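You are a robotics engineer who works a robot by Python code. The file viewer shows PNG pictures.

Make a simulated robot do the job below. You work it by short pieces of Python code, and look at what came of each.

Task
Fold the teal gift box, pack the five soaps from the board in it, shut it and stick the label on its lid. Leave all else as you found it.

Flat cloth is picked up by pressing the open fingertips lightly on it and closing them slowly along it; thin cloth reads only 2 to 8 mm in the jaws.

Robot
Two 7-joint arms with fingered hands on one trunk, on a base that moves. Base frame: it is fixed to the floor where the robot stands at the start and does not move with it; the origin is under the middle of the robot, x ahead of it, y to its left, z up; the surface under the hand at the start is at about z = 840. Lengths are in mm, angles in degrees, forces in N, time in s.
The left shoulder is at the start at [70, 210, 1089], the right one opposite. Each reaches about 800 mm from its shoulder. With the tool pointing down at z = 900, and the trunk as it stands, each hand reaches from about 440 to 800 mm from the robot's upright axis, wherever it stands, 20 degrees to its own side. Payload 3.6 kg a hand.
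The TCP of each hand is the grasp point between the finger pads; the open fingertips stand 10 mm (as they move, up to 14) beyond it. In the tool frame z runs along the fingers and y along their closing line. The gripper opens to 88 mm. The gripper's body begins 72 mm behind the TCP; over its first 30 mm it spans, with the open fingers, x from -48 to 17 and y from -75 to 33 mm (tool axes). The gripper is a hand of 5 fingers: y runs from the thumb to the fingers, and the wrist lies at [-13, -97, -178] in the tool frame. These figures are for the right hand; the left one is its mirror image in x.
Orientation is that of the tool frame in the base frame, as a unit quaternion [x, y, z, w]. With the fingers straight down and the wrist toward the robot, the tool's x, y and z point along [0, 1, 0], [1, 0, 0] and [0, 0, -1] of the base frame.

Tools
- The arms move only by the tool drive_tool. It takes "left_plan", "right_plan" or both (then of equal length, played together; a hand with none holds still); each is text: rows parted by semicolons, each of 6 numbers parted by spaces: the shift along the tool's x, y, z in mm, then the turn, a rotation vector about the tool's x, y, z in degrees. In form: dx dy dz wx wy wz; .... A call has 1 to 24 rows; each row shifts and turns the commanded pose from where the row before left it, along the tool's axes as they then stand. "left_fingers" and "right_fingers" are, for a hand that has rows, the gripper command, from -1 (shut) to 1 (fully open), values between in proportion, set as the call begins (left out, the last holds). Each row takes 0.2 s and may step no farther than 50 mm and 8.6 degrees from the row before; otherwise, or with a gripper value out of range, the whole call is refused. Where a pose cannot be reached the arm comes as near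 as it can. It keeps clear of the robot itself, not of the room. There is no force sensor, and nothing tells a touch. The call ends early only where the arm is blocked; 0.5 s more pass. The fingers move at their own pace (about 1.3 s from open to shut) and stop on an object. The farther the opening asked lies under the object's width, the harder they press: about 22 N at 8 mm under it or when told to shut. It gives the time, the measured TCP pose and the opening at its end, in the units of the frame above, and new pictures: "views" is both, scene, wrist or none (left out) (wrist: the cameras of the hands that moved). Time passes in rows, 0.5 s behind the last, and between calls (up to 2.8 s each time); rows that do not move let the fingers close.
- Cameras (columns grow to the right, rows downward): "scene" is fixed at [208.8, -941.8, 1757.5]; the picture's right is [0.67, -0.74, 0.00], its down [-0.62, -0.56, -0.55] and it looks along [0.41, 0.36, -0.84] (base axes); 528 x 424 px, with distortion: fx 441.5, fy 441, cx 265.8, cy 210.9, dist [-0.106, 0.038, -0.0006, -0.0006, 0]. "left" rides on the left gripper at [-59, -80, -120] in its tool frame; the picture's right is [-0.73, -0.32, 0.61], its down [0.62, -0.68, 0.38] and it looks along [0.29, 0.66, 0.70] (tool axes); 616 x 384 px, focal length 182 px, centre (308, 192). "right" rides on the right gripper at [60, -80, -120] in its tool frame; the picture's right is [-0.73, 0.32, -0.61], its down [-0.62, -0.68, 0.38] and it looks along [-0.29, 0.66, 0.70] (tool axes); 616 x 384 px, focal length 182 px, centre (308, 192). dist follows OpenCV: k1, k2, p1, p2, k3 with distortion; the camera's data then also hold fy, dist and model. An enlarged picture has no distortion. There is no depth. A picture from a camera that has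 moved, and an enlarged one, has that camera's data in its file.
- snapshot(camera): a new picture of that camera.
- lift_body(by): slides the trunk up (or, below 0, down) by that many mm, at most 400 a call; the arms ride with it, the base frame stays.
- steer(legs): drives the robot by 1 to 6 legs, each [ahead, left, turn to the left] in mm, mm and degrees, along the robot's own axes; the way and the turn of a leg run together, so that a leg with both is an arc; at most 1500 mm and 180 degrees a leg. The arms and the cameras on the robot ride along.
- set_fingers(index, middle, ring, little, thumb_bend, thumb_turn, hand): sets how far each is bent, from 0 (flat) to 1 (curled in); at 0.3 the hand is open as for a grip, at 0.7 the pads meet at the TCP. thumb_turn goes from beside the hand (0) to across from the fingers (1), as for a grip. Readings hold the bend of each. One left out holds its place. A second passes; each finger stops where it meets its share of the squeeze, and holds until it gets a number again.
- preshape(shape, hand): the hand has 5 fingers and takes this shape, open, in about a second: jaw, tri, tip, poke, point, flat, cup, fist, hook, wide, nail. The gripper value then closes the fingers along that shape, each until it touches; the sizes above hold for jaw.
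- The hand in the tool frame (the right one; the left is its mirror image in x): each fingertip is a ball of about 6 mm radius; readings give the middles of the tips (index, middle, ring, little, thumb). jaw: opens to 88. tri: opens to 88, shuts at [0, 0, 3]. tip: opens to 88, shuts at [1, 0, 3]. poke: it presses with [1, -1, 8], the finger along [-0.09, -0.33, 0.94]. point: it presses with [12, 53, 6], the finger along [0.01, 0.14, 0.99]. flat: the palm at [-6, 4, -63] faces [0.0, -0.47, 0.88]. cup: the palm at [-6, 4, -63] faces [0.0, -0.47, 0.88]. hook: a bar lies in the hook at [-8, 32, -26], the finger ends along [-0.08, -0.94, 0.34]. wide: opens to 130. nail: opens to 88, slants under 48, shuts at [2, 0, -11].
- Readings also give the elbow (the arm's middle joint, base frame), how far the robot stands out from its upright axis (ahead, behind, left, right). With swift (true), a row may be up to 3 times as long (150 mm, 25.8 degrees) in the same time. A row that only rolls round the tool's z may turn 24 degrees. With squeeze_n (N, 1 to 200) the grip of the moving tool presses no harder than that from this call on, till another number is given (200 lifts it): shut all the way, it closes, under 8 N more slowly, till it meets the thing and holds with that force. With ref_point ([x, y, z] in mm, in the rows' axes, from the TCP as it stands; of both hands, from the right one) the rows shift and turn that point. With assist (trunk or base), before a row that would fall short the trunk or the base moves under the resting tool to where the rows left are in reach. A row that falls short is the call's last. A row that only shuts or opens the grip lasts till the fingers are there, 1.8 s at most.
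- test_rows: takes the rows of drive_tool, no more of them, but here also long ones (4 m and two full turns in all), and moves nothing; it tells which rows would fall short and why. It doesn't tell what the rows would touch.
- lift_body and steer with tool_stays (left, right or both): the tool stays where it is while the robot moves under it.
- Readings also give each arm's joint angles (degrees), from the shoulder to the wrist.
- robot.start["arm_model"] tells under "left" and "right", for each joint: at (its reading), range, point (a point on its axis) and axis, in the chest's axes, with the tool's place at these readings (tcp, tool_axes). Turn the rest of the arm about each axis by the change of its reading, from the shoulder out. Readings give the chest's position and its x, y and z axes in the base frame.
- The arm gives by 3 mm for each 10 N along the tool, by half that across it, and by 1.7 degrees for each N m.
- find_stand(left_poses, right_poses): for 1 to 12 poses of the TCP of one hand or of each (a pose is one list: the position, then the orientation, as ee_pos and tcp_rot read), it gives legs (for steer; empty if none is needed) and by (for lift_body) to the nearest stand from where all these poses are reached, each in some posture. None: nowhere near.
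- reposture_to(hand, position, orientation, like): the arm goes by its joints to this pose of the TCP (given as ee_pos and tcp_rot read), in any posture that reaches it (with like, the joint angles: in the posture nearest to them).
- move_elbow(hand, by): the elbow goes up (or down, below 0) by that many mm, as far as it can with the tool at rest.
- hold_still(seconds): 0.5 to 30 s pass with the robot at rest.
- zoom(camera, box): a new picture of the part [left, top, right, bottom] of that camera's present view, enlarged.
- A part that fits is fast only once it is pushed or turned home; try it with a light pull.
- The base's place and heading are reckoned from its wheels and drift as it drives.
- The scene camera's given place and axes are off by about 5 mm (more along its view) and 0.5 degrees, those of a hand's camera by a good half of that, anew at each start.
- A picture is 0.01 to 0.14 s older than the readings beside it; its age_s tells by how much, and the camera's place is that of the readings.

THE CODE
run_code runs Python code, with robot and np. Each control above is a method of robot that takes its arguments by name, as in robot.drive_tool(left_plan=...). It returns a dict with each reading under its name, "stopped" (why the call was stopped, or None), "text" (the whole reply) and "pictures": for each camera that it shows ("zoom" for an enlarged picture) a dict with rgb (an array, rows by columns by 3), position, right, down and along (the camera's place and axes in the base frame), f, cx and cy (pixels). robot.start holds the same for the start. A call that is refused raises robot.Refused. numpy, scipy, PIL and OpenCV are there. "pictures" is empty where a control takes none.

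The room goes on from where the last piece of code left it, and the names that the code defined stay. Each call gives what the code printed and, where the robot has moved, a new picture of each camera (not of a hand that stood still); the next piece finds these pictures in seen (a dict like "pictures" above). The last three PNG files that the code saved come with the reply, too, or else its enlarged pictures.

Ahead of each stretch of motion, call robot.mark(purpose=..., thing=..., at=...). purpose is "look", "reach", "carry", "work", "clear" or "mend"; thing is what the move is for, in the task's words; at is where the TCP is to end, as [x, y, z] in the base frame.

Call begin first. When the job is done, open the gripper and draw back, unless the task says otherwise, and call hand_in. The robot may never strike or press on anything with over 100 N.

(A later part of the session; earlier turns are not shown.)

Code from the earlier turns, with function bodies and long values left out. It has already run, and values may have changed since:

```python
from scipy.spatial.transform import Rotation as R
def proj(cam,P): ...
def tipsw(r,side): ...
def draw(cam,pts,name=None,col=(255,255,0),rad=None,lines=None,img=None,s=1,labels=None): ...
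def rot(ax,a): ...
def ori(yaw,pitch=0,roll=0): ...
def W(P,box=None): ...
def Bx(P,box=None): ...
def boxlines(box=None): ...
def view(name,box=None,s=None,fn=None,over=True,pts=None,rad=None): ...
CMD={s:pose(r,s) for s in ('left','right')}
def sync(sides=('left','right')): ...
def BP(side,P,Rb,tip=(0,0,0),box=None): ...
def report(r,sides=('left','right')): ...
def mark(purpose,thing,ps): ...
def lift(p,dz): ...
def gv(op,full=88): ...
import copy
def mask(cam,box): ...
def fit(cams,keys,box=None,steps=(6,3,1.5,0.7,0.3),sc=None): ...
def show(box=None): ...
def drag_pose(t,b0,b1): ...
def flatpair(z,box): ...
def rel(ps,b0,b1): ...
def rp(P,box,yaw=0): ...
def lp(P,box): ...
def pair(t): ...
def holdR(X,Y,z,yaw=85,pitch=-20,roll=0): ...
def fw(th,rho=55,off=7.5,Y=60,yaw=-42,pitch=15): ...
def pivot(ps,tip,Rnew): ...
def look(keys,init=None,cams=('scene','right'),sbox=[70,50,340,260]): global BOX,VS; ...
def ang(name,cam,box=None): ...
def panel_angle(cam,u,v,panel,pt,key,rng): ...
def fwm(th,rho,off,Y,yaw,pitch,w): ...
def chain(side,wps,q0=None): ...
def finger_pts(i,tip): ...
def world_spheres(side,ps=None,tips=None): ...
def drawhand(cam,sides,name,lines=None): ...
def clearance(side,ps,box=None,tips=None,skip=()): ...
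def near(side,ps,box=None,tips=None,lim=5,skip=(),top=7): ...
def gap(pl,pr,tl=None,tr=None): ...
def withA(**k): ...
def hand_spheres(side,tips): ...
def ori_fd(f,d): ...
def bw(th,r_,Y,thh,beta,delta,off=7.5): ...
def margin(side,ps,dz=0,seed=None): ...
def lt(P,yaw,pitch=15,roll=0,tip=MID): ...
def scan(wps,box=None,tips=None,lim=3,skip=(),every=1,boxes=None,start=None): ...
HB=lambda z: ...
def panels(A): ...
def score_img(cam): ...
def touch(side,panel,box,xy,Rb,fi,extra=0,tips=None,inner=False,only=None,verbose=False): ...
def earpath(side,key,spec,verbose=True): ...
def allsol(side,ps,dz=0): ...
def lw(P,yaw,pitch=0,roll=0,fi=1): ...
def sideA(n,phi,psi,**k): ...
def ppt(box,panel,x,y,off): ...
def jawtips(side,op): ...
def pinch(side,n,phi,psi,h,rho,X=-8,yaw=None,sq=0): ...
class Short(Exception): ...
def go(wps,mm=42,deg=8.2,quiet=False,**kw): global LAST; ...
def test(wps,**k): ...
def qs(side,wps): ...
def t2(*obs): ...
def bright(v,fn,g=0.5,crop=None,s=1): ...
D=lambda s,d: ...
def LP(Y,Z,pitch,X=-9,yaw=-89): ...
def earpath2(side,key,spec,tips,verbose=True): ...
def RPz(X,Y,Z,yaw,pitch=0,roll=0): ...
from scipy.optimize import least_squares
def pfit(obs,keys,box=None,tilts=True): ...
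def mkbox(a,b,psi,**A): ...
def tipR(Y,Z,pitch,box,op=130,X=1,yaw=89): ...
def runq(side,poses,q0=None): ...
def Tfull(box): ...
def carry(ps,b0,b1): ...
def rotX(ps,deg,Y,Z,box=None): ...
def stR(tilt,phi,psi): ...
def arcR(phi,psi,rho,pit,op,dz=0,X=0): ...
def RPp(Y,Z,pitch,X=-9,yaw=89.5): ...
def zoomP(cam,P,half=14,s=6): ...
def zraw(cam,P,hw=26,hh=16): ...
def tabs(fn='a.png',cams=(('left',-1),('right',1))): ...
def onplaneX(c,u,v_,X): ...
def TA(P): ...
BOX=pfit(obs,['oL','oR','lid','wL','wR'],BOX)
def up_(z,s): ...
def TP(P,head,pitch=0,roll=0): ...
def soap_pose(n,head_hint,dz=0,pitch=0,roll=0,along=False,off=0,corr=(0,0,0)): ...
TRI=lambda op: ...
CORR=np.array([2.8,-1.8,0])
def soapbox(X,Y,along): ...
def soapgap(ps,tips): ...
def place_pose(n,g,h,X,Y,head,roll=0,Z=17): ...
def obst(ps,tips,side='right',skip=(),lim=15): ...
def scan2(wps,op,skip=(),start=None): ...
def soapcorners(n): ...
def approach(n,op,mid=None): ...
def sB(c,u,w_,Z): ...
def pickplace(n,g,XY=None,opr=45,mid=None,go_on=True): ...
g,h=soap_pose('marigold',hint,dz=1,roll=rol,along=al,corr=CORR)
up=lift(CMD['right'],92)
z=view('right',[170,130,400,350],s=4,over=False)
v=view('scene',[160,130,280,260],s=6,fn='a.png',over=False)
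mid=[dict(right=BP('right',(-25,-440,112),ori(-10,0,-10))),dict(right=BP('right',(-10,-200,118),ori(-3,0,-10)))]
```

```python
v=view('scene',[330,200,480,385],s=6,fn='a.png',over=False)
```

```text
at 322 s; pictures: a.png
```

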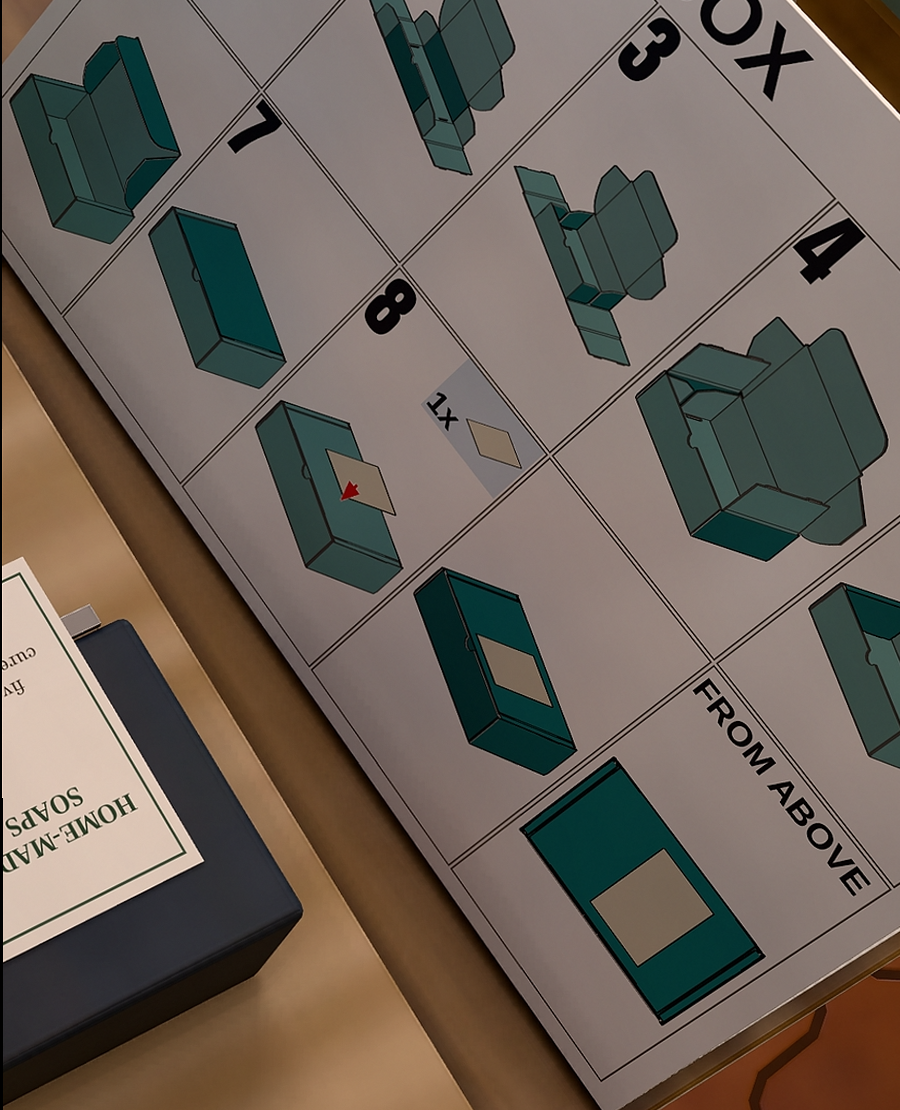

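```python
def wingpt(sd,w,lid,b=87,h=56,d=45,off=7.5,box=None):
    bx=copy.deepcopy(box or BOX);bx['A'].update({'w'+sd:w,'lid':lid,'b':b});sg=1 if sd=='L' else -1
    return ppt(bx,'w'+sd,144+h,sg*(102+d),off),bx
for w_,l_ in [(8,0),(27,14),(45,16),(60,13),(75,8),(90,2),(105,0),(120,0),(140,0),(158,0)]:
    print(w_,wingpt('L',w_,l_)[0].round(1))
for gam in (0,15,30):
  for phi in (10,25,40):
    Rb=ori(gam,0,-(90-phi));ps=[BP('left',P,Rb) for P in [(60,250,150),(135,150,128),(80,120,128),(72,62,128)]]
    print(gam,phi);print(*runq('left',ps))
print(robot.start['arm_model']['left'])
```

```text
8 [ 81.3 147.6 127.5]
27 [ 53.  145.5 124. ]
45 [ 38.8 139.1 120.3]
60 [ 32.8 131.  120.7]
75 [ 30.9 120.9 123.8]
90 [ 33.2 109.5 128.4]
105 [ 34.8  97.6 130. ]
120 [ 37.5  86.  129.8]
140 [ 45.5  72.3 129.4]
158 [ 56.3  63.1 128.8]
0 10
[[ 65.  57. -97.  67.  16.  48. 140.]
 [ 65.  37. -96.  52.  17.  43. 141.]
 [ 61.  47. -92.  75.  20.  30. 132.]
 [ 58.  43. -88.  81.  22.  21. 127.]] 0.08517213989262018
0 25
[[  74.   61. -101.   76.    1.   36.  146.]
 [  72.   41. -100.   62.    2.   30.  147.]
 [  70.   50.  -99.   83.    3.   17.  144.]
 [  69.   46.  -97.   89.    3.    8.  143.]] 0.03519326759260366
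0 40
[[  85.   63. -110.   84.  -20.   26.  160.]
 [  82.   42. -110.   70.  -18.   19.  164.]
 [  87.   48. -117.   90.  -20.    6.  168.]
 [  91.   41. -123.   94.  -19.   -3.  172.]] 0.021960929898909853
15 10
[[ 57.  64. -88.  84.  32.  28. 124.]
 [ 57.  45. -85.  71.  33.  20. 120.]
 [ 43.  49. -69.  89.  38.   9. 106.]
 [ 33.  41. -57.  93.  37.  -1.  97.]] 0.06831249369798797
15 25
[[ 68.  68. -95.  91.  10.  14. 139.]
 [ 67.  47. -93.  79.  11.   6. 139.]
 [ 57.  53. -83.  96.   9.  -5. 135.]
 [ 53.  47. -79.  99.   6. -15. 134.]] 0.03055708051622413
15 40
[[  96.   65. -125.   96.  -22.    4.  172.]
 [  91.   43. -123.   84.  -12.   -4.  172.]
 [  95.   46. -128.  100.  -11.  -16.  171.]
 [  95.   39. -129.  103.   -7.  -25.  172.]] 0.17813860126906889
30 10
[[ 28.  64. -52.  97.  71.   9.  76.]
 [ 25.  32. -32.  84.  63. -10.  60.]
 [ 10.  25. -19.  99.  46. -18.  65.]
 [  7.  13. -17. 101.  33. -23.  66.]] 0.2786343441565293
30 25
[[ 36.  67. -57. 102.  20.  -9. 124.]
 [ 44.  45. -61.  90.  16. -19. 120.]
 [ 32.  47. -53. 104.   7. -27. 124.]
 [ 31.  39. -53. 107.   1. -36. 124.]] 0.16682321820911739
30 40
[[ 107.   62. -139.  106.   -9.  -19.  172.]
 [  95.   41. -129.   93.    0.  -25.  172.]
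 [  95.   44. -129.  107.   -1.  -37.  172.]
 [  94.   36. -127.  109.    3.  -46.  172.]] 0.15724423488453
{'at': [108.05, 21.09, -93.61, 93.33, 71.51, -80.89, 74.31], 'range': [[-66.0, 170.0], [-23.0, 147.0], [-147.0, 147.0], [2.0, 144.0], [-164.0, 164.0], [-81.0, 81.0], [-172.0, 172.0]], 'point': [[67.6, 143.8, 0.1], [67.6, 211.7, 0.0], [149.2, 244.9, 26.8], [350.1, 295.1, 90.7], [405.2, 215.4, 102.6], [466.4, 27.2, 109.8], [499.6, 27.2, 66.0]], 'axis': [[0.0, -1.0, 0.0013], [-0.3119, 0.0012, 0.9501], [-0.8865, -0.3602, -0.2906], [0.2898, 0.0576, -0.9554], [-0.3088, 0.9504, -0.0364], [-0.7673, -0.2716, -0.581], [-0.6039, 0.001, 0.7971]], 'slides': [False, False, False, False, False, False, False], 'tcp': [563.7, 14.4, -67.7], 'tool_axes': [[-0.0004, 1.0, -0.0015], [1.0, 0.0004, 0.0026], [0.0026, -0.0015, -1.0]]}
at 322 s; pictures: none, as the robot has not moved
```

```python
from scipy.optimize import minimize
K=0.2/np.radians(27)*1000/204  # Nmm/rad per mm crease
def frames(b,lid,w):
    a=np.radians(b-90);hx=np.array([73.5-72*np.sin(a),0,72*np.cos(a)]);t=a+np.radians(lid)
    u=np.array([-np.sin(t),0,np.cos(t)]);f=np.array([-np.cos(t),0,-np.sin(t)]);wr=np.radians(w)
    e=np.array([0,1,0])*np.cos(wr)+f*np.sin(wr);n=-(f*np.cos(wr)-np.array([0,1,0])*np.sin(wr))
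    return hx+[0,102,0],u,e,n
def simwing(path,mu,kl=1.,verbose=True):
    x=np.array([86,0.6,8.]);pl=np.array([1.,12.7]);anc=None;out=[]
    pts=[a+(b-a)*t for a,b in zip(path[:-1],path[1:]) for t in np.linspace(0,1,max(2,int(np.linalg.norm(b-a)/1.0)),endpoint=False)]
    Nn=0;Ls=np.array([204*kl,134]);r=np.pi/180
    for P in pts:
        def loc(x):
            o,u,e,n=frames(*x);d=P-o;return np.array([d@u,d@e]),7.5-d@n
        if anc is None: anc=loc(x)[0]
        def E(x):
            en=K*204*36*r*x[0]*r+50*(min(0,x[0]-86)**2+max(0,x[0]-90.5)**2)
            en+=np.sum(0.5*K*Ls*(0.63*((x[1:]-pl)*r)**2+0.37*(x[1:]*r)**2))
            q,pen=loc(x);en+=0.5*5*max(0,pen)**2
            s=np.linalg.norm(q-anc);lim=mu*Nn/5
            en+=0.5*5*s*s if s<lim else 5*lim*(s-lim/2)
            return en
        for _ in range(3):
            x=minimize(E,x,method='Nelder-Mead',options=dict(xatol=.01,fatol=1e-4,initial_simplex=np.vstack([x,x+np.eye(3)*.5]))).x;Nn=5*max(0,loc(x)[1])
        q,pen=loc(x);s=np.linalg.norm(q-anc);lim=mu*Nn/5
        if s>lim: anc=q+(anc-q)*lim/s
        pl=np.clip(pl,x[1:]-27,x[1:]+27);out.append([*P,*x,*q,Nn])
    out=np.array(out)
    if verbose: print(out[::12].round(0).astype(int),'\nmax lid',out[:,4].max().round(),'max d',out[:,7].max().round(),'end',out[-1].round())
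    return out
path=np.array([[92,150,128],[55,148,125],[38,141,122],[30,128,122],[29,112,125],[32,97,128],[37,84,129]],float)
for mu in (0.3,0.9): simwing(path,mu)
```

```text
[[ 92 150 128  86   1   8  57  46   0]
 [ 80 149 127  86   2  10  55  47   0]
 [ 68 149 126  86   8  17  55  47   1]
 [ 56 148 125  86  13  26  56  48   2]
 [ 45 144 123  86  15  37  57  47   3]
 [ 35 137 122  87  14  51  57  47   4]
 [ 30 126 122  86  12  68  57  47   4]
 [ 29 114 125  86   8  83  56  47   5]
 [ 31 102 127  86   4  98  56  47   6]
 [ 35  90 129  86   1 112  54  48   6]] 
max lid 15.0 max d 50.0 end [ 37.  85. 129.  86.  -2. 117.  52.  50.   6.]
[[ 92 150 128  86   1   8  57  46   0]
 [ 80 149 127  86   2  10  55  47   0]
 [ 68 149 126  86   8  17  55  47   1]
 [ 56 148 125  86  13  26  56  48   2]
 [ 45 144 123  87  13  38  56  47   3]
 [ 35 137 122  87  12  52  56  48   4]
 [ 30 126 122  86  11  68  56  48   4]
 [ 29 114 125  86   7  83  56  47   5]
 [ 31 102 127  86   4  98  55  47   6]
 [ 35  90 129  86   2 112  55  47   6]] 
max lid 13.0 max d 48.0 end [ 37.  85. 129.  86.   1. 118.  55.  47.   6.]
at 322 s; pictures: none, as the robot has not moved
```

```python
OPW=46;RbL=ori(0,0,-78);TL=jawtips('left',OPW);print(TL)
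def TH_(side,P,Rb,op): return BP(side,P,Rb,tip=jawtips(side,op)[4])
wpath=[(94,148,130),(55,146,127),(38,139,124),(31,127,124),(31,112,127),(34,97,130),(40,80,131)]
ws=[8,26,45,66,85,104,125];ls=[1,13,14,11,7,3,0]
for P,w_,l_ in zip(wpath,ws,ls):
    ps=TH_('left',P,RbL,OPW);print(P,w_,near('left',ps,withA(wL=w_,lid=l_),TL,lim=8,top=6),gap(ps,CMD['right'],TL,None))
ps=BP('left',(73,64,130),RbL);print(near('left',ps,withA(wL=158,lid=0),jawtips('left',19),lim=8,top=10),gap(ps,CMD['right'],jawtips('left',19),None))
press=D('right',(0,0,-12))
wa=[dict(left=BP('left',(70,245,150),ori(-20,0,-55))),dict(left=TH_('left',(98,185,137),RbL,OPW)),dict(left=TH_('left',wpath[0],RbL,OPW),right=press,n=2)]
scan(wa,tips=dict(left=TL),lim=8,skip=('base',));test(wa);print(*runq('left',[w['left'] for w in wa]))
```

```text
[[-5.0, 29.0, 2.5], [9.0, 29.0, 3.0], [23.0, 29.0, 0.0], [36.0, 27.0, -15.5], [0.0, -29.0, 1.5]]
(94, 148, 130) 8 thumb1/wL -1, thumbtip/wL -0 (190, 'thumb1', 'camera')
(55, 146, 127) 26 thumbtip/wL -4, thumb1/wL -3 (158, 'thumbtip', 'camera')
(38, 139, 124) 45 thumbtip/wL -4, thumb1/wL 1 (141, 'thumbtip', 'camera')
(31, 127, 124) 66 thumbtip/wL -2, thumb1/wL 8 (127, 'thumbtip', 'camera')
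(31, 112, 127) 85 thumbtip/wL -2, indextip/lid 8 (118, 'thumbtip', 'camera')
(34, 97, 130) 104 thumbtip/wL -2, indextip/lid 4, middletip/lid 5, ringtip/lid 5, middletip/wL 6, ringtip/wL 6 (111, 'thumb1', 'camera')
(40, 80, 131) 125 thumbtip/wL -2, indextip/lid 7, littletip/lid 8, middletip/lid 8 (106, 'thumb1', 'camera')
indextip/lid -3, littletip/lid -2, middletip/lid -2, ringtip/lid -1, thumbtip/wL 0, index1/lid 3, index1/wL 3, littletip/wL 5 (102, 'thumbtip', 'palm')
 row 1 right: indextip/table 7
 row 2 right: indextip/table 7
 row 3 right: indextip/table 7
 row 4 right: indextip/table 7
 row 5 right: indextip/table 7
 row 6 right: indextip/table 7
 row 7 right: indextip/table 7
 row 8 right: indextip/table 7
 row 9 right: indextip/table 7
 row 10 right: indextip/table 7
 row 11 right: indextip/table 7
 row 12 right: indextip/table 7
 row 13 right: indextip/table 7
 row 14 right: indextip/table 7
 row 15 right: indextip/table 1, thumbtip/table 2, middletip/table 4
 row 16 left: thumb1/wL -1, thumbtip/wL -1 | right: indextip/table -5, thumbtip/table -4, middletip/table -2
left 16 rows: every row is in reach
right 16 rows: every row is in reach
[[  79.   49. -104.   55.  -12.   59.  146.]
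 [  65.   42.  -91.   53.    8.   45.  145.]
 [  63.   41.  -90.   59.    9.   38.  143.]] 0.27673384293274017
at 322 s; pictures: scene
```

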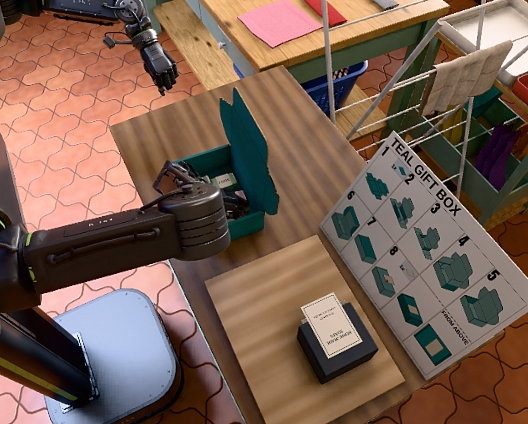

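```python
st=TH_('left',(106,148,130),RbL,OPW)
mark('reach','left wing of the lid',st)
LAST=robot.preshape(shape='jaw',hand='left')
wa=[dict(left=BP('left',(80,245,150),ori(-20,0,-55))),dict(left=TH_('left',(110,185,137),RbL,OPW)),dict(left=st,right=press,n=3)]
r=go(wa,left_fingers=gv(OPW),squeeze_n=200)
vs=view('scene',[160,70,300,260],s=5,fn='a.png',pts=tipsw(r,'left'),rad=6)
vl=view('left',s=1.8,fn='b.png',pts=tipsw(r,'left'),rad=6)
```

```text
left t 328.1 tcpB [134.4 145.2 128.9] ypr [ -0.3   0.2 -78.1] err [-0.6 -4.3 -1.4] 0.2deg open 45.9 
  q [62.6, 38.0, -88.1, 54.0, 6.1, 40.4, 145.2] elbowB [-226.  351.  280.] bend [0.49, 0.49, 0.49, 0.49, 0.5, 1.0] 
  tips [[-4.8, 29.4, 4.4], [8.6, 28.6, 2.6], [23.6, 29.9, 0.5], [36.1, 30.5, -9.2], [0.0, -30.3, 2.3]] 
  tipsB [[163.8, 139.9, 132.7], [163.0, 144.4, 120.0], [164.3, 149.5, 105.7], [165.0, 161.6, 95.5], [104.1, 143.0, 128.4]]
right t 328.1 tcpB [ -0.1 -58.2  12.7] ypr [-0.2  1.  -9.6] err [-0.1  0.8  6.7] 1.1deg open 68.0 
  q [88.4, 12.5, -128.9, 100.4, 40.7, -71.3, 112.8] elbowB [-104. -269.  374.] bend [0.38, 0.39, 0.95, 0.96, 0.39, 0.98] 
  tips [[7.2, 41.0, 1.9], [-7.5, 40.8, 3.4], [-20.5, -6.6, -47.1], [-31.6, -6.9, -51.7], [-0.1, -41.5, 2.4]] 
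  tipsB [[41.0, -51.4, 10.3], [40.7, -66.1, 11.3], [-7.5, -70.5, 62.4], [-7.9, -80.7, 68.8], [-41.5, -58.7, 9.6]]
at 328 s; pictures: scene, right, left, a.png, b.png
```

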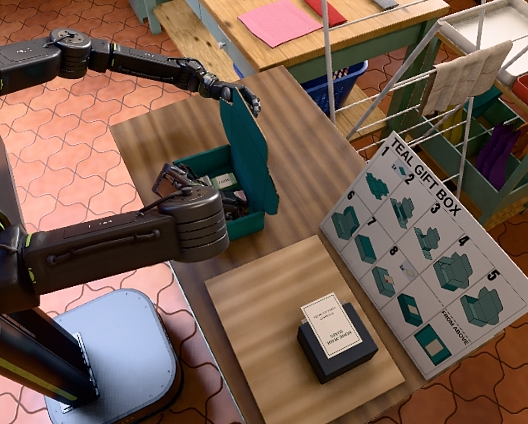

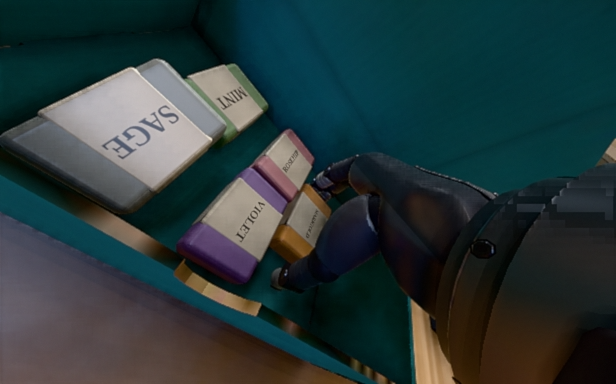

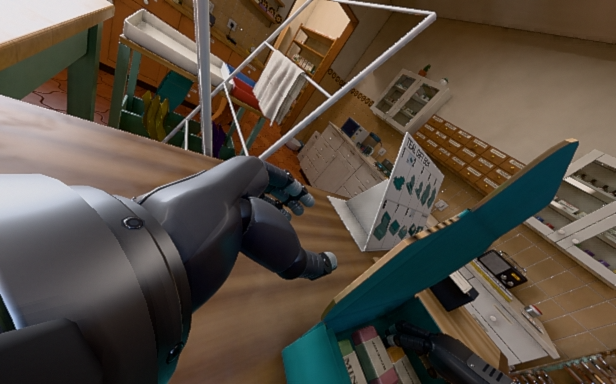

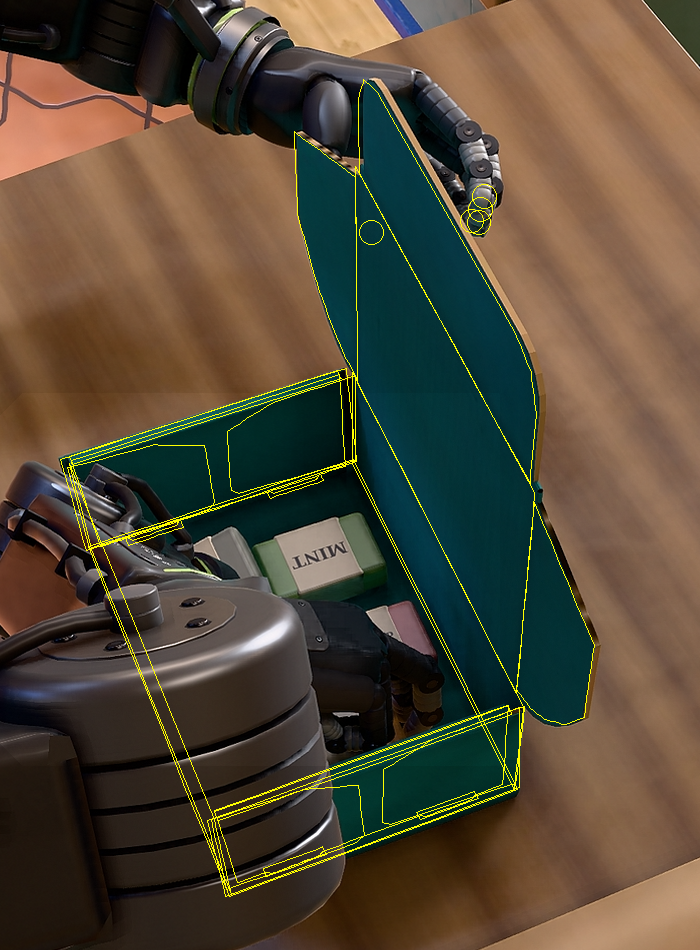

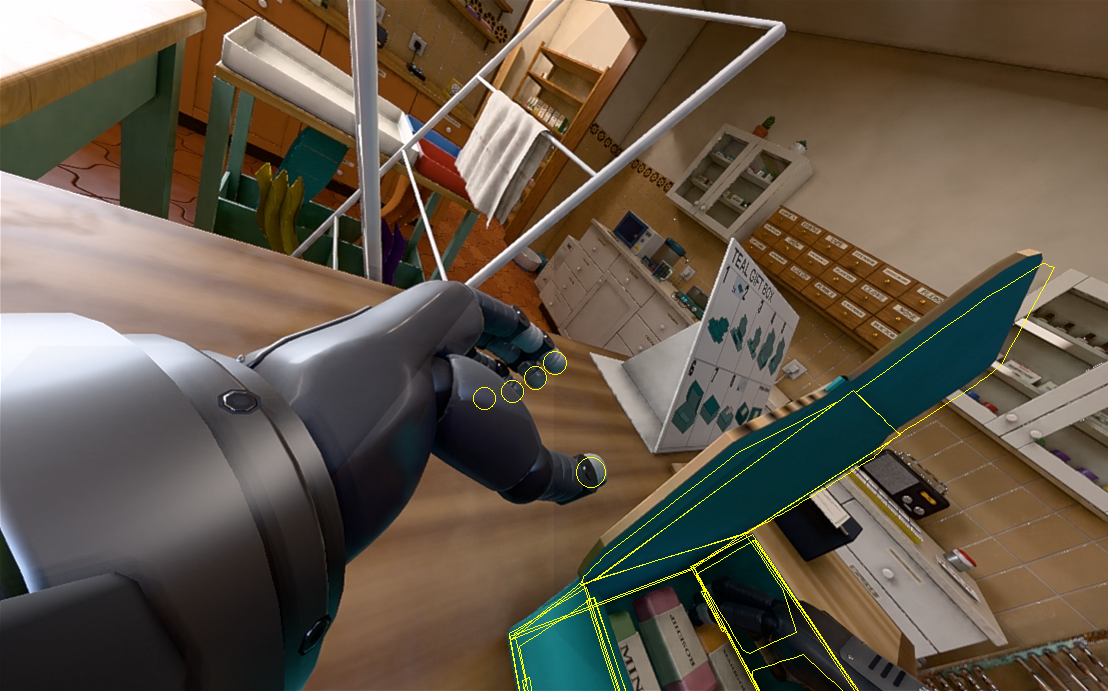

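```python
sync(['left'])
wpath=[(62,147,128),(41,140,125),(32,128,125),(31,112,127),(34,96,130),(41,79,131)]
w=[dict(left=TH_('left',P,RbL,OPW),mm=20) for P in wpath]
mark('work','left wing of the lid',w[-1]['left'])
r=go(w)
vs=view('scene',[160,70,300,260],s=5,fn='a.png',over=False)
vl=view('left',s=1.8,over=False);draw(vl,tipsw(r,'left'),'b.png',lines=boxlines(withA(wL=122,lid=0)),rad=6)
```

```text
left t 330.6 tcpB [ 68.7  81.6 133.9] ypr [ -1.3   1.  -78.1] err [-1.3  1.1  2.6] 0.4deg open 48.8 
  q [56.2, 46.4, -83.7, 82.6, 9.0, 21.0, 137.4] elbowB [-264.  389.  271.] bend [0.49, 0.49, 0.49, 0.49, 0.48, 0.99] 
  tips [[-4.8, 29.4, 4.4], [8.6, 28.6, 2.6], [23.6, 29.9, 0.5], [36.1, 30.5, -9.2], [-0.6, -32.4, 2.4]] 
  tipsB [[98.1, 76.2, 137.8], [97.3, 80.7, 125.1], [98.7, 85.8, 110.8], [99.4, 97.9, 100.6], [36.3, 79.3, 133.9]]
at 331 s; pictures: scene, left, a.png, b.png
```

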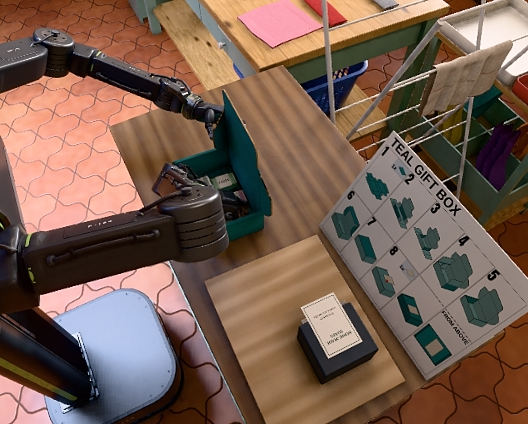

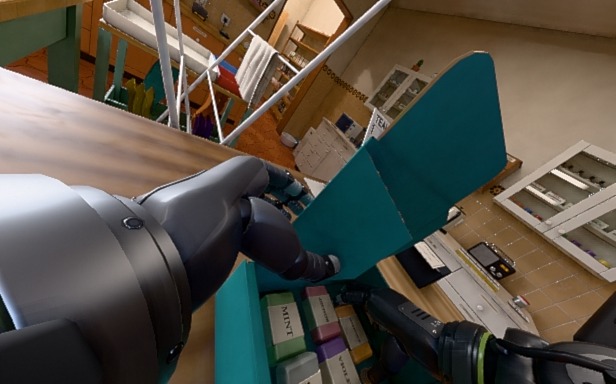

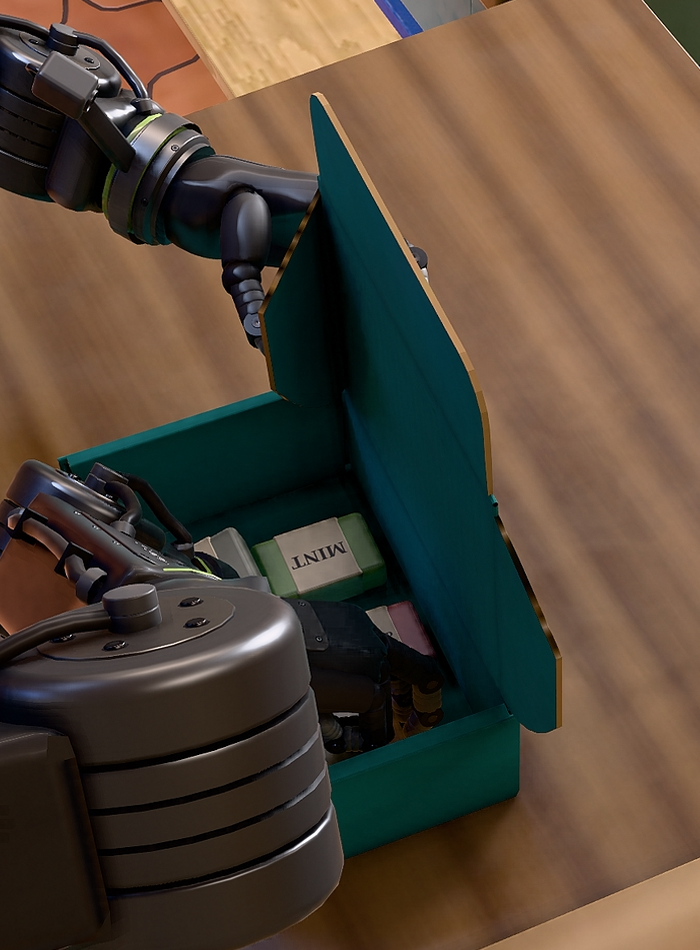

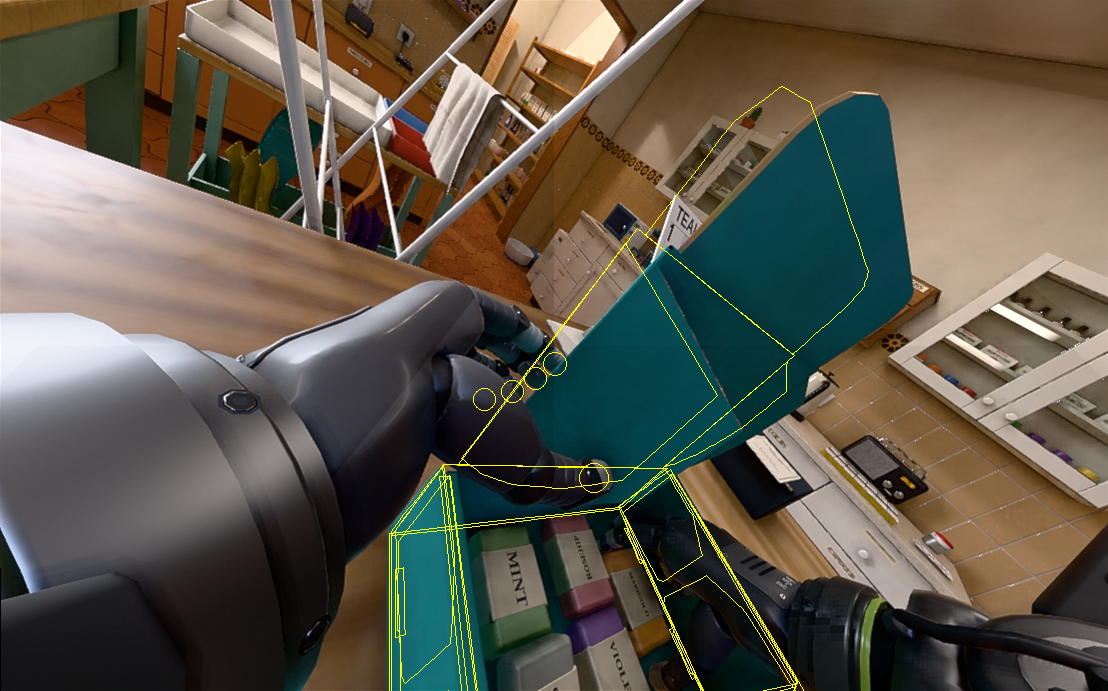

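```python
obs=[(vs,319,190,'wL',281,102,0),(vs,262,312,'wL',260,163,0),(vs,273,390,'wL',208,163,0),(vs,499,517,'wR',281,-102,0),(vs,558,657,'wR',260,-163,0),(vs,558,729,'wR',208,-163,0),
(vl,658,254,'wL',281,102,0),(vl,741,425,'wL',260,163,0),(vs,59,459,'oL',-73.5,184,0)]
print({k:v[1][:, :2].round().tolist() for k,v in panels(BOX['A']).items() if k in('t','lid','wL','oL','f','b')})
def afit(obs,keys,box):
    def mk(x):
        b=copy.deepcopy(box)
        for k,d in zip(keys,x): b['A'][k]=box['A'][k]+d
        return b
    def res(x):
        b=mk(x);o=[]
        for c,u,v_,pn,px,py,zo in obs:
            P=W(ppt(b,pn,px,py,zo),b)-(CORR if c is vs else 0);o+=list((proj(c,P)[0]-[u,v_])*np.linalg.norm(c['position']-P)/c['f'])
        return np.array(o)
    s=least_squares(res,np.zeros(len(keys)),loss='soft_l1',f_scale=2);print('res mm',np.linalg.norm(s.fun.reshape(-1,2),axis=1).round(1));b=mk(s.x);print({k:round(b['A'][k],1) for k in keys});return b
b1=afit(obs[:8],['b','lid','wL','wR'],withA(wL=122))
b1=afit(obs[:8],['lid','wL','wR'],withA(wL=122,b=90))
T=panels(b1['A'])['wL'][0];print('thumb on wing',((Bx(tipsw(r,'left'))[4]-T[:3,3])@T[:3,:3]).round(1),ppt(b1,'lid',204,70,0))
```

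```text
{'f': [[-74.0, -110.0], [-144.0, -110.0], [-144.0, 110.0], [-74.0, 110.0]], 'b': [[74.0, -110.0], [144.0, -110.0], [144.0, 110.0], [74.0, 110.0]], 'lid': [[144.0, -102.0], [288.0, -102.0], [288.0, 102.0], [144.0, 102.0]], 't': [[288.0, -97.0], [330.0, -97.0], [346.0, -90.0], [352.0, -74.0], [352.0, 74.0], [346.0, 90.0], [330.0, 97.0], [288.0, 97.0]], 'oL': [[-75.0, 112.0], [-75.0, 184.0], [75.0, 184.0], [75.0, 112.0]], 'wL': [[147.0, 102.0], [151.0, 116.0], [162.0, 131.0], [183.0, 149.0], [208.0, 163.0], [260.0, 163.0], [281.0, 102.0]]}
res mm [1.5 0.4 0.7 2.5 0.3 1.4 5.3 1.3]
{'b': np.float64(92.9), 'lid': np.float64(-3.3), 'wL': np.float64(133.9), 'wR': np.float64(-2.4)}
res mm [1.6 0.6 1.2 2.2 0.3 1.4 5.2 2.5]
{'lid': np.float64(0.9), 'wL': np.float64(132.6), 'wR': np.float64(-1.1)}
thumb on wing [206.7 144.1  -6.6] [ 72.6   70.   131.74]
at 331 s; pictures: none, as the robot has not moved
```

```python
P,bx=wingpt('L',161,0,b=89,h=61,d=42);Pl=ppt(bx,'lid',205,P[1],7.5);print(P.round(1),Pl.round(1),'opening',Pl[0]-P[0]-12)
pin=BP('left',((P[0]+Pl[0])/2,P[1]+2,132),RbL);opp=Pl[0]-P[0]-12-4
print(near('left',pin,bx,jawtips('left',opp+4),lim=5,top=10))
mark('work','left wing of the lid',pin)
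r=go([dict(left=pin,n=1),dict(left=pin,n=2)],left_fingers=gv(opp))
vs=view('scene',[160,70,300,260],s=5,fn='a.png',over=False)
vl=view('left',s=1.8,over=False);draw(vl,tipsw(r,'left'),'b.png',lines=boxlines(bx),rad=6)
```

```text
[ 55.   64.7 133.1] [ 83.3  64.7 132.6] opening 16.260946869439863
littletip/lid -2, thumbtip/wL -1, indextip/lid -1, middletip/lid -0, ringtip/lid -0, littletip/wL 3
left t 331.9 tcpB [ 70.1  66.8 134.7] ypr [ -0.7   0.5 -78.2] err [0.9 0.1 2.7] 0.3deg open 27.1 
  q [55.8, 45.3, -83.2, 83.7, 9.3, 18.7, 136.7] elbowB [-261.  381.  269.] bend [0.63, 0.62, 0.64, 0.65, 0.55, 1.0] 
  tips [[-4.6, 14.2, 3.6], [9.1, 16.0, 2.3], [23.2, 12.7, 0.8], [34.6, 13.8, -10.5], [-0.4, -20.7, 1.8]] 
  tipsB [[84.3, 62.3, 138.5], [86.1, 66.4, 125.4], [82.9, 70.8, 111.9], [84.0, 84.2, 103.0], [49.4, 65.0, 134.7]]
at 333 s; pictures: scene, left, a.png, b.png
```

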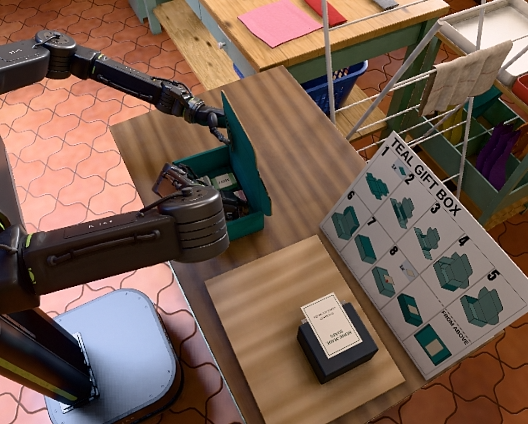

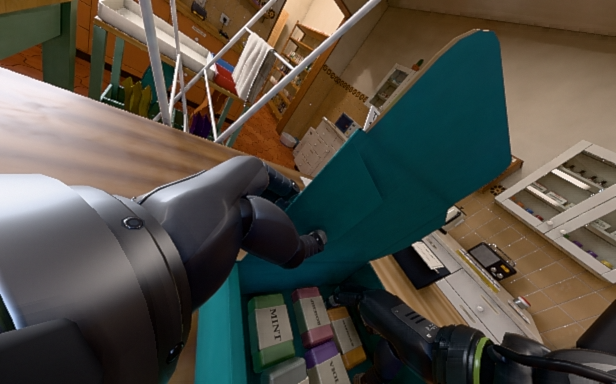

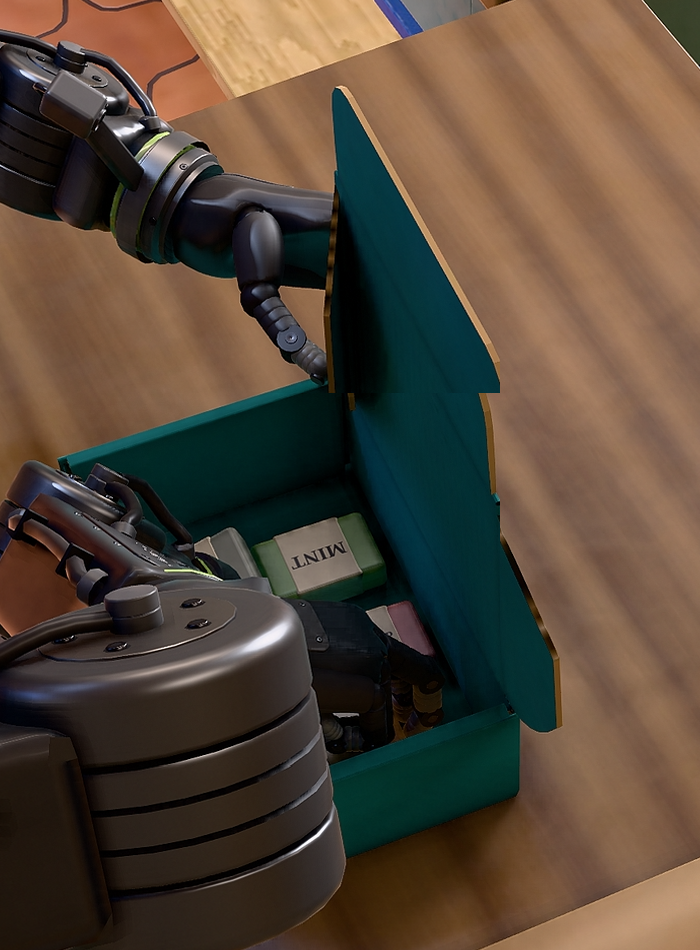

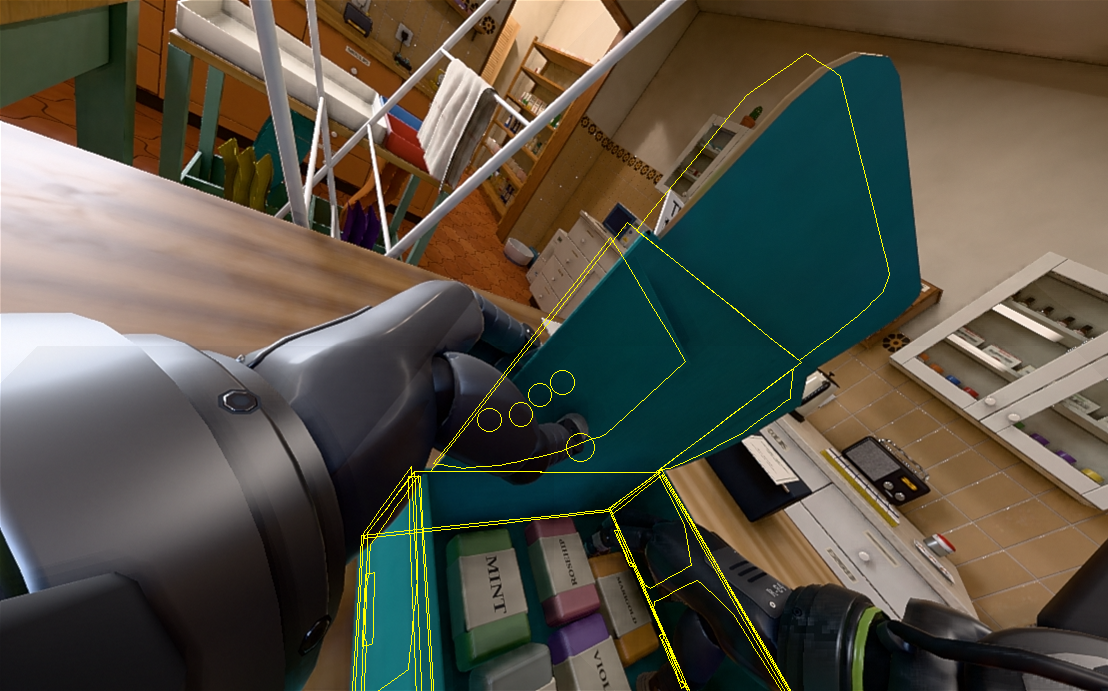

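```python
r=LAST=robot.hold_still(seconds=0.5);report(r,['left'])
vs=view('scene',[190,80,278,150],s=6,fn='a.png',over=False)
vl=view('left',[200,60,460,290],s=4,over=False);bright(vl,'b.png',0.7)
draw(vs,tipsw(r,'left')-CORR,'c.png',lines=[l-CORR for l in boxlines(withA(wL=165,b=90,lid=-2))],rad=6)
```

```text
left t 333.1 tcpB [ 70.2  67.2 134.7] ypr [ -1.    0.9 -78.2] err [1.  0.4 2.7] 0.3deg open 8.4 
  q [55.7, 45.3, -83.1, 83.7, 9.3, 18.8, 136.6] elbowB [-263.  382.  269.] bend [0.7, 0.69, 0.68, 0.7, 0.63, 1.0] 
  tips [[-4.6, 6.0, 2.9], [8.9, 7.9, 3.2], [22.5, 9.3, -1.7], [36.4, 8.1, -10.3], [-1.1, -10.3, 1.1]] 
  tipsB [[76.1, 63.4, 138.6], [78.1, 65.8, 125.4], [79.5, 73.4, 113.1], [78.4, 84.7, 101.2], [59.9, 65.9, 135.5]]
at 333 s; pictures: scene, right, left, a.png, b.png, c.png
```

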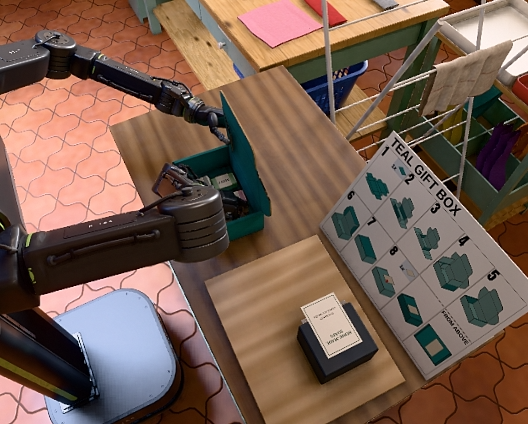

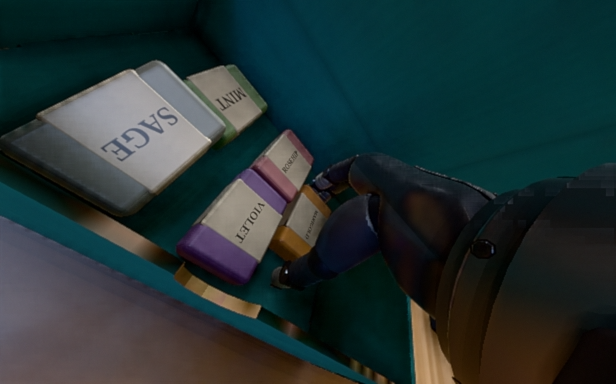

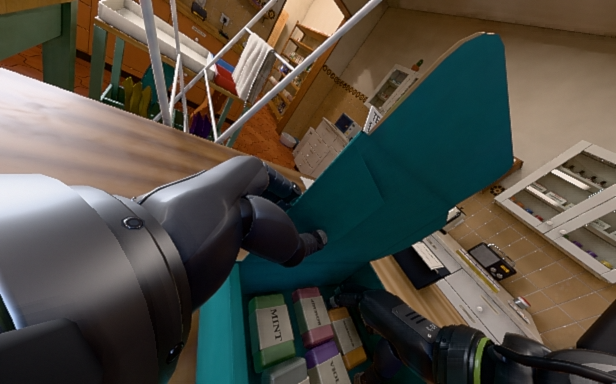

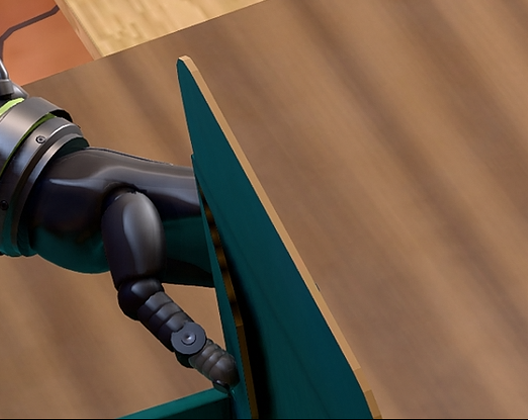

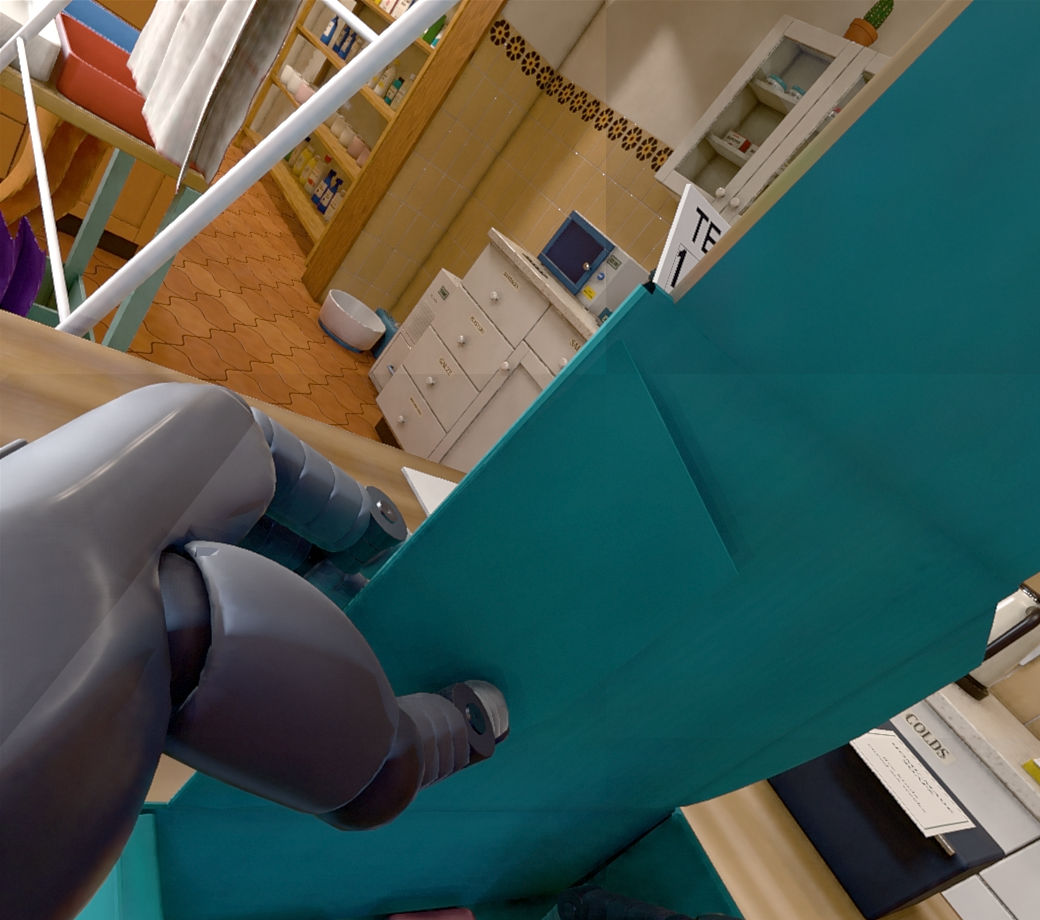

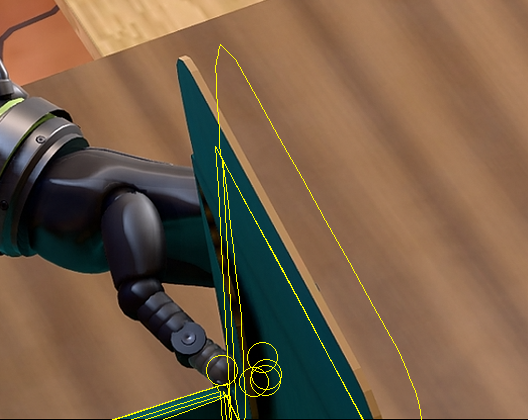

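```python
PK=[[-1.6,-0.2,2.1],[7.8,-4.3,-40.7],[20.9,-6.3,-46.4],[30.9,-7.9,-51.0],[-5.4,-3.1,-33.4]]
bxw=withA(wL=98,b=87)
def sagegap(ps,tips,side='left'):
    c,r_,nm=world_spheres(side,ps,tips);q=Bx(c)-[-53,49,3];Rt=rot('y',-17);q=q@Rt
    d=np.linalg.norm(np.maximum(0,np.maximum(np.array([0,-19.5,0])-q,q-[62,19.5,18])),axis=1)-r_;i=d.argmin();return round(d[i],1),nm[i]
RbR=ori(0,0,78);TR=jawtips('right',OPW);rw=TH_('right',(41,-79,131),RbR,OPW)
out=TH_('left',(30,150,135),RbL,OPW);res=[]
for yaw in (-75,-60,-45,-30,-15,0):
  for pit in (0,12,24,36):
    for rol in (-24,-12,0,12,24):
        Rb=ori(yaw,pit,rol);ps=[BP('left',P,Rb,tip=PK[0]) for P in [(17,44,31),(-25,46,25)]]
        cl=min(min(v for k,v in clearance('left',p,bxw,PK,('base',)).items() if k[1]!='table') for p in ps)
        if cl<4: continue
        Q,e=runq('left',[out,lift(ps[0],130),ps[0],ps[1]])
        res.append((round(np.degrees(R.from_matrix(RbL.T@Rb).magnitude())),yaw,pit,rol,round(cl),sagegap(ps[0],PK),round(e,1),Q[-1].tolist(),gap(ps[1],rw,PK,TR)[0]))
for x in sorted(res)[:40]: print(x)
```

```text
at 333 s; pictures: none, as the robot has not moved
```

```python
for o in [(0,0,0),(-20,12,0),(-45,24,0),(-75,0,24)]:
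    for P in [(17,44,31),(-25,46,25)]:
        p=BP('left',P,ori(*o),tip=PK[0]);print(o,P,near('left',p,bxw,PK,lim=12,top=6),sagegap(p,PK))
```

```text
(0, 0, 0) (17, 44, 31) palm/wL 6, little1/wL 10 (np.float64(6.6), 'indextip')
(0, 0, 0) (-25, 46, 25) thumb0/f -0, thumb1/f 2, thumbtip/f 9 (np.float64(-7.0), 'index2')
(-20, 12, 0) (17, 44, 31) palm/wL 7, little1/wL 10 (np.float64(6.6), 'indextip')
(-20, 12, 0) (-25, 46, 25) thumb0/f -11, thumb1/f -9, thumbtip/f 0 (np.float64(-6.8), 'index2')
(-45, 24, 0) (17, 44, 31) palm/wL 4, little1/wL 7 (np.float64(6.6), 'indextip')
(-45, 24, 0) (-25, 46, 25) thumb0/f -11, thumb1/f -9, thumbtip/f 1, palm/sL 7, palm/iL 8, palm/oL 10 (np.float64(-6.8), 'indextip')
(-75, 0, 24) (17, 44, 31)  (np.float64(6.6), 'indextip')
(-75, 0, 24) (-25, 46, 25) thumb0/f -5, thumb1/f -3, thumbtip/f 7, palm/f 8 (np.float64(-7.0), 'index2')
at 333 s; pictures: none, as the robot has not moved
```

```python
res=[]
for yaw in (-90,-75,-60,-45,-30,-15,0):
  for pit in (-24,-12,0,12,24):
    for rol in (-24,-12,0,12,24):
        Rb=ori(yaw,pit,rol);ps=[BP('left',P,Rb,tip=PK[0]) for P in [(17,44,31),(-7,44,26)]]
        cl=min(min(v for k,v in clearance('left',p,bxw,PK,('base',)).items() if k[1]!='table') for p in ps)
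        if cl<4: continue
        Q,e=runq('left',[out,lift(ps[0],130),ps[0],ps[1]])
        res.append((round(np.degrees(R.from_matrix(RbL.T@Rb).magnitude())),yaw,pit,rol,round(cl),float(sagegap(ps[0],PK)[0]),float(round(e,1)),Q[-1].astype(int).tolist(),gap(ps[1],rw,PK,TR)[0]))
for x in sorted(res)[:45]: print(x)
```

```text
(78, -15, 12, 0, 5, 6.6, 0.2, [99, 15, -147, 111, 6, -52, 133], 114)
(78, 0, 0, 0, 6, 6.6, 0.2, [103, 8, -147, 106, 35, -47, 130], 108)
(79, -15, 0, 0, 5, 6.6, 0.2, [101, 15, -144, 106, 27, -40, 116], 106)
(79, 0, 12, 0, 6, 6.6, 0.2, [99, 8, -147, 110, 20, -62, 140], 112)
(80, -30, 12, 0, 5, 6.6, 0.1, [96, 24, -143, 109, -5, -38, 122], 115)
(90, 0, 0, 12, 16, 6.6, 0.3, [104, -1, -147, 103, 48, -54, 121], 96)
(91, -15, 0, 12, 12, 6.6, 0.2, [103, 5, -147, 106, 35, -49, 113], 96)
(91, 0, -12, 12, 15, 6.6, 107.8, [97, 17, -147, 80, -27, 12, 172], 78)
(91, 0, 12, 12, 6, 6.6, 0.2, [100, 1, -147, 107, 31, -68, 131], 101)
(92, 0, -24, 12, 7, 6.6, 98.3, [95, 10, -147, 66, -25, 33, 172], 53)
(93, -15, -12, 12, 16, 6.6, 70.9, [99, 13, -147, 79, -37, 18, 172], 90)
(94, -30, 0, 12, 10, 6.6, 0.1, [102, 12, -145, 107, 25, -42, 102], 97)
(96, -45, 12, 12, 5, 6.6, 0.1, [96, 24, -143, 108, -10, -35, 107], 113)
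(97, -30, -12, 12, 13, 6.6, 50.9, [101, 11, -147, 81, -46, 18, 172], 89)
(98, -60, 24, 12, 6, 6.6, 0.1, [76, 42, -120, 101, -54, -12, 115], 124)
(98, -45, 0, 12, 11, 6.6, 0.2, [98, 21, -139, 106, 21, -33, 82], 100)
(101, -60, 12, 12, 4, 6.6, 0.1, [97, 26, -145, 104, -33, -20, 117], 117)
(102, -45, -12, 12, 13, 6.6, 41.2, [103, 10, -147, 85, -57, 16, 172], 90)
(102, 0, 0, 24, 16, 6.6, 0.3, [103, -8, -147, 98, 57, -62, 112], 86)
(103, -15, 0, 24, 9, 6.6, 0.3, [103, -3, -147, 103, 43, -59, 107], 89)
(103, 0, -12, 24, 20, 6.6, 110.1, [69, -23, -147, 2, -65, 75, 172], 68)
(103, 0, 12, 24, 6, 6.6, 0.3, [99, -6, -147, 103, 40, -73, 121], 92)
(104, -15, -12, 24, 20, 6.6, 0.3, [104, -6, -147, 95, 65, -51, 92], 81)
(104, 0, -24, 24, 7, 6.6, 99.3, [69, -23, -147, 2, -63, 81, 172], 37)
(105, -30, 0, 24, 5, 6.6, 0.3, [102, 4, -147, 107, 28, -54, 101], 93)
(107, -30, -12, 24, 14, 6.6, 78.2, [101, 7, -147, 77, -51, 24, 172], 85)
(107, -15, -24, 24, 7, 6.6, 91.5, [70, -23, -147, 2, -61, 81, 172], 60)
(109, -60, -12, 12, 7, 6.6, 26.4, [104, 11, -147, 90, -69, 13, 172], 93)
(109, -45, 0, 24, 4, 6.6, 0.2, [101, 10, -146, 109, 16, -46, 92], 99)
(110, -30, -24, 24, 8, 6.6, 78.2, [97, -2, -147, 62, -48, 43, 172], 70)
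(112, -45, -12, 24, 11, 6.6, 68.3, [103, 8, -147, 83, -61, 19, 172], 89)
(114, -60, -24, 12, 7, 6.6, 26.3, [103, 3, -147, 83, -63, 27, 172], 84)
(114, -60, 0, 24, 7, 6.6, 0.1, [98, 20, -142, 108, 8, -35, 77], 104)
(116, -45, -24, 24, 12, 6.6, 68.0, [101, 0, -147, 73, -56, 35, 172], 79)
(117, -75, 12, 24, 10, 6.6, 0.1, [97, 26, -147, 103, -54, -21, 120], 116)
(118, -60, -12, 24, 11, 6.6, 54.0, [104, 9, -147, 89, -74, 14, 172], 92)
(120, -75, 0, 24, 12, 6.6, 0.3, [96, 26, -138, 105, 7, -20, 60], 102)
(122, -60, -24, 24, 16, 6.6, 55.6, [103, 1, -147, 81, -67, 29, 172], 83)
(123, -75, -24, 12, 12, 6.6, 11.0, [105, 4, -147, 89, -75, 23, 172], 82)
(124, -75, -12, 24, 13, 6.6, 37.1, [104, 12, -147, 93, -88, 10, 172], 90)
(129, -75, -24, 24, 16, 6.6, 41.4, [105, 4, -147, 88, -80, 23, 172], 80)
(132, -90, -24, 12, 6, 4.3, 0.1, [104, 8, -144, 93, -85, 23, 165], 77)
(132, -90, -12, 24, 12, 3.9, 0.3, [83, 32, -116, 103, -127, 32, 172], 90)
(137, -90, -24, 24, 18, 4.4, 26.1, [105, 6, -147, 94, -94, 18, 172], 80)
at 333 s; pictures: none, as the robot has not moved
```

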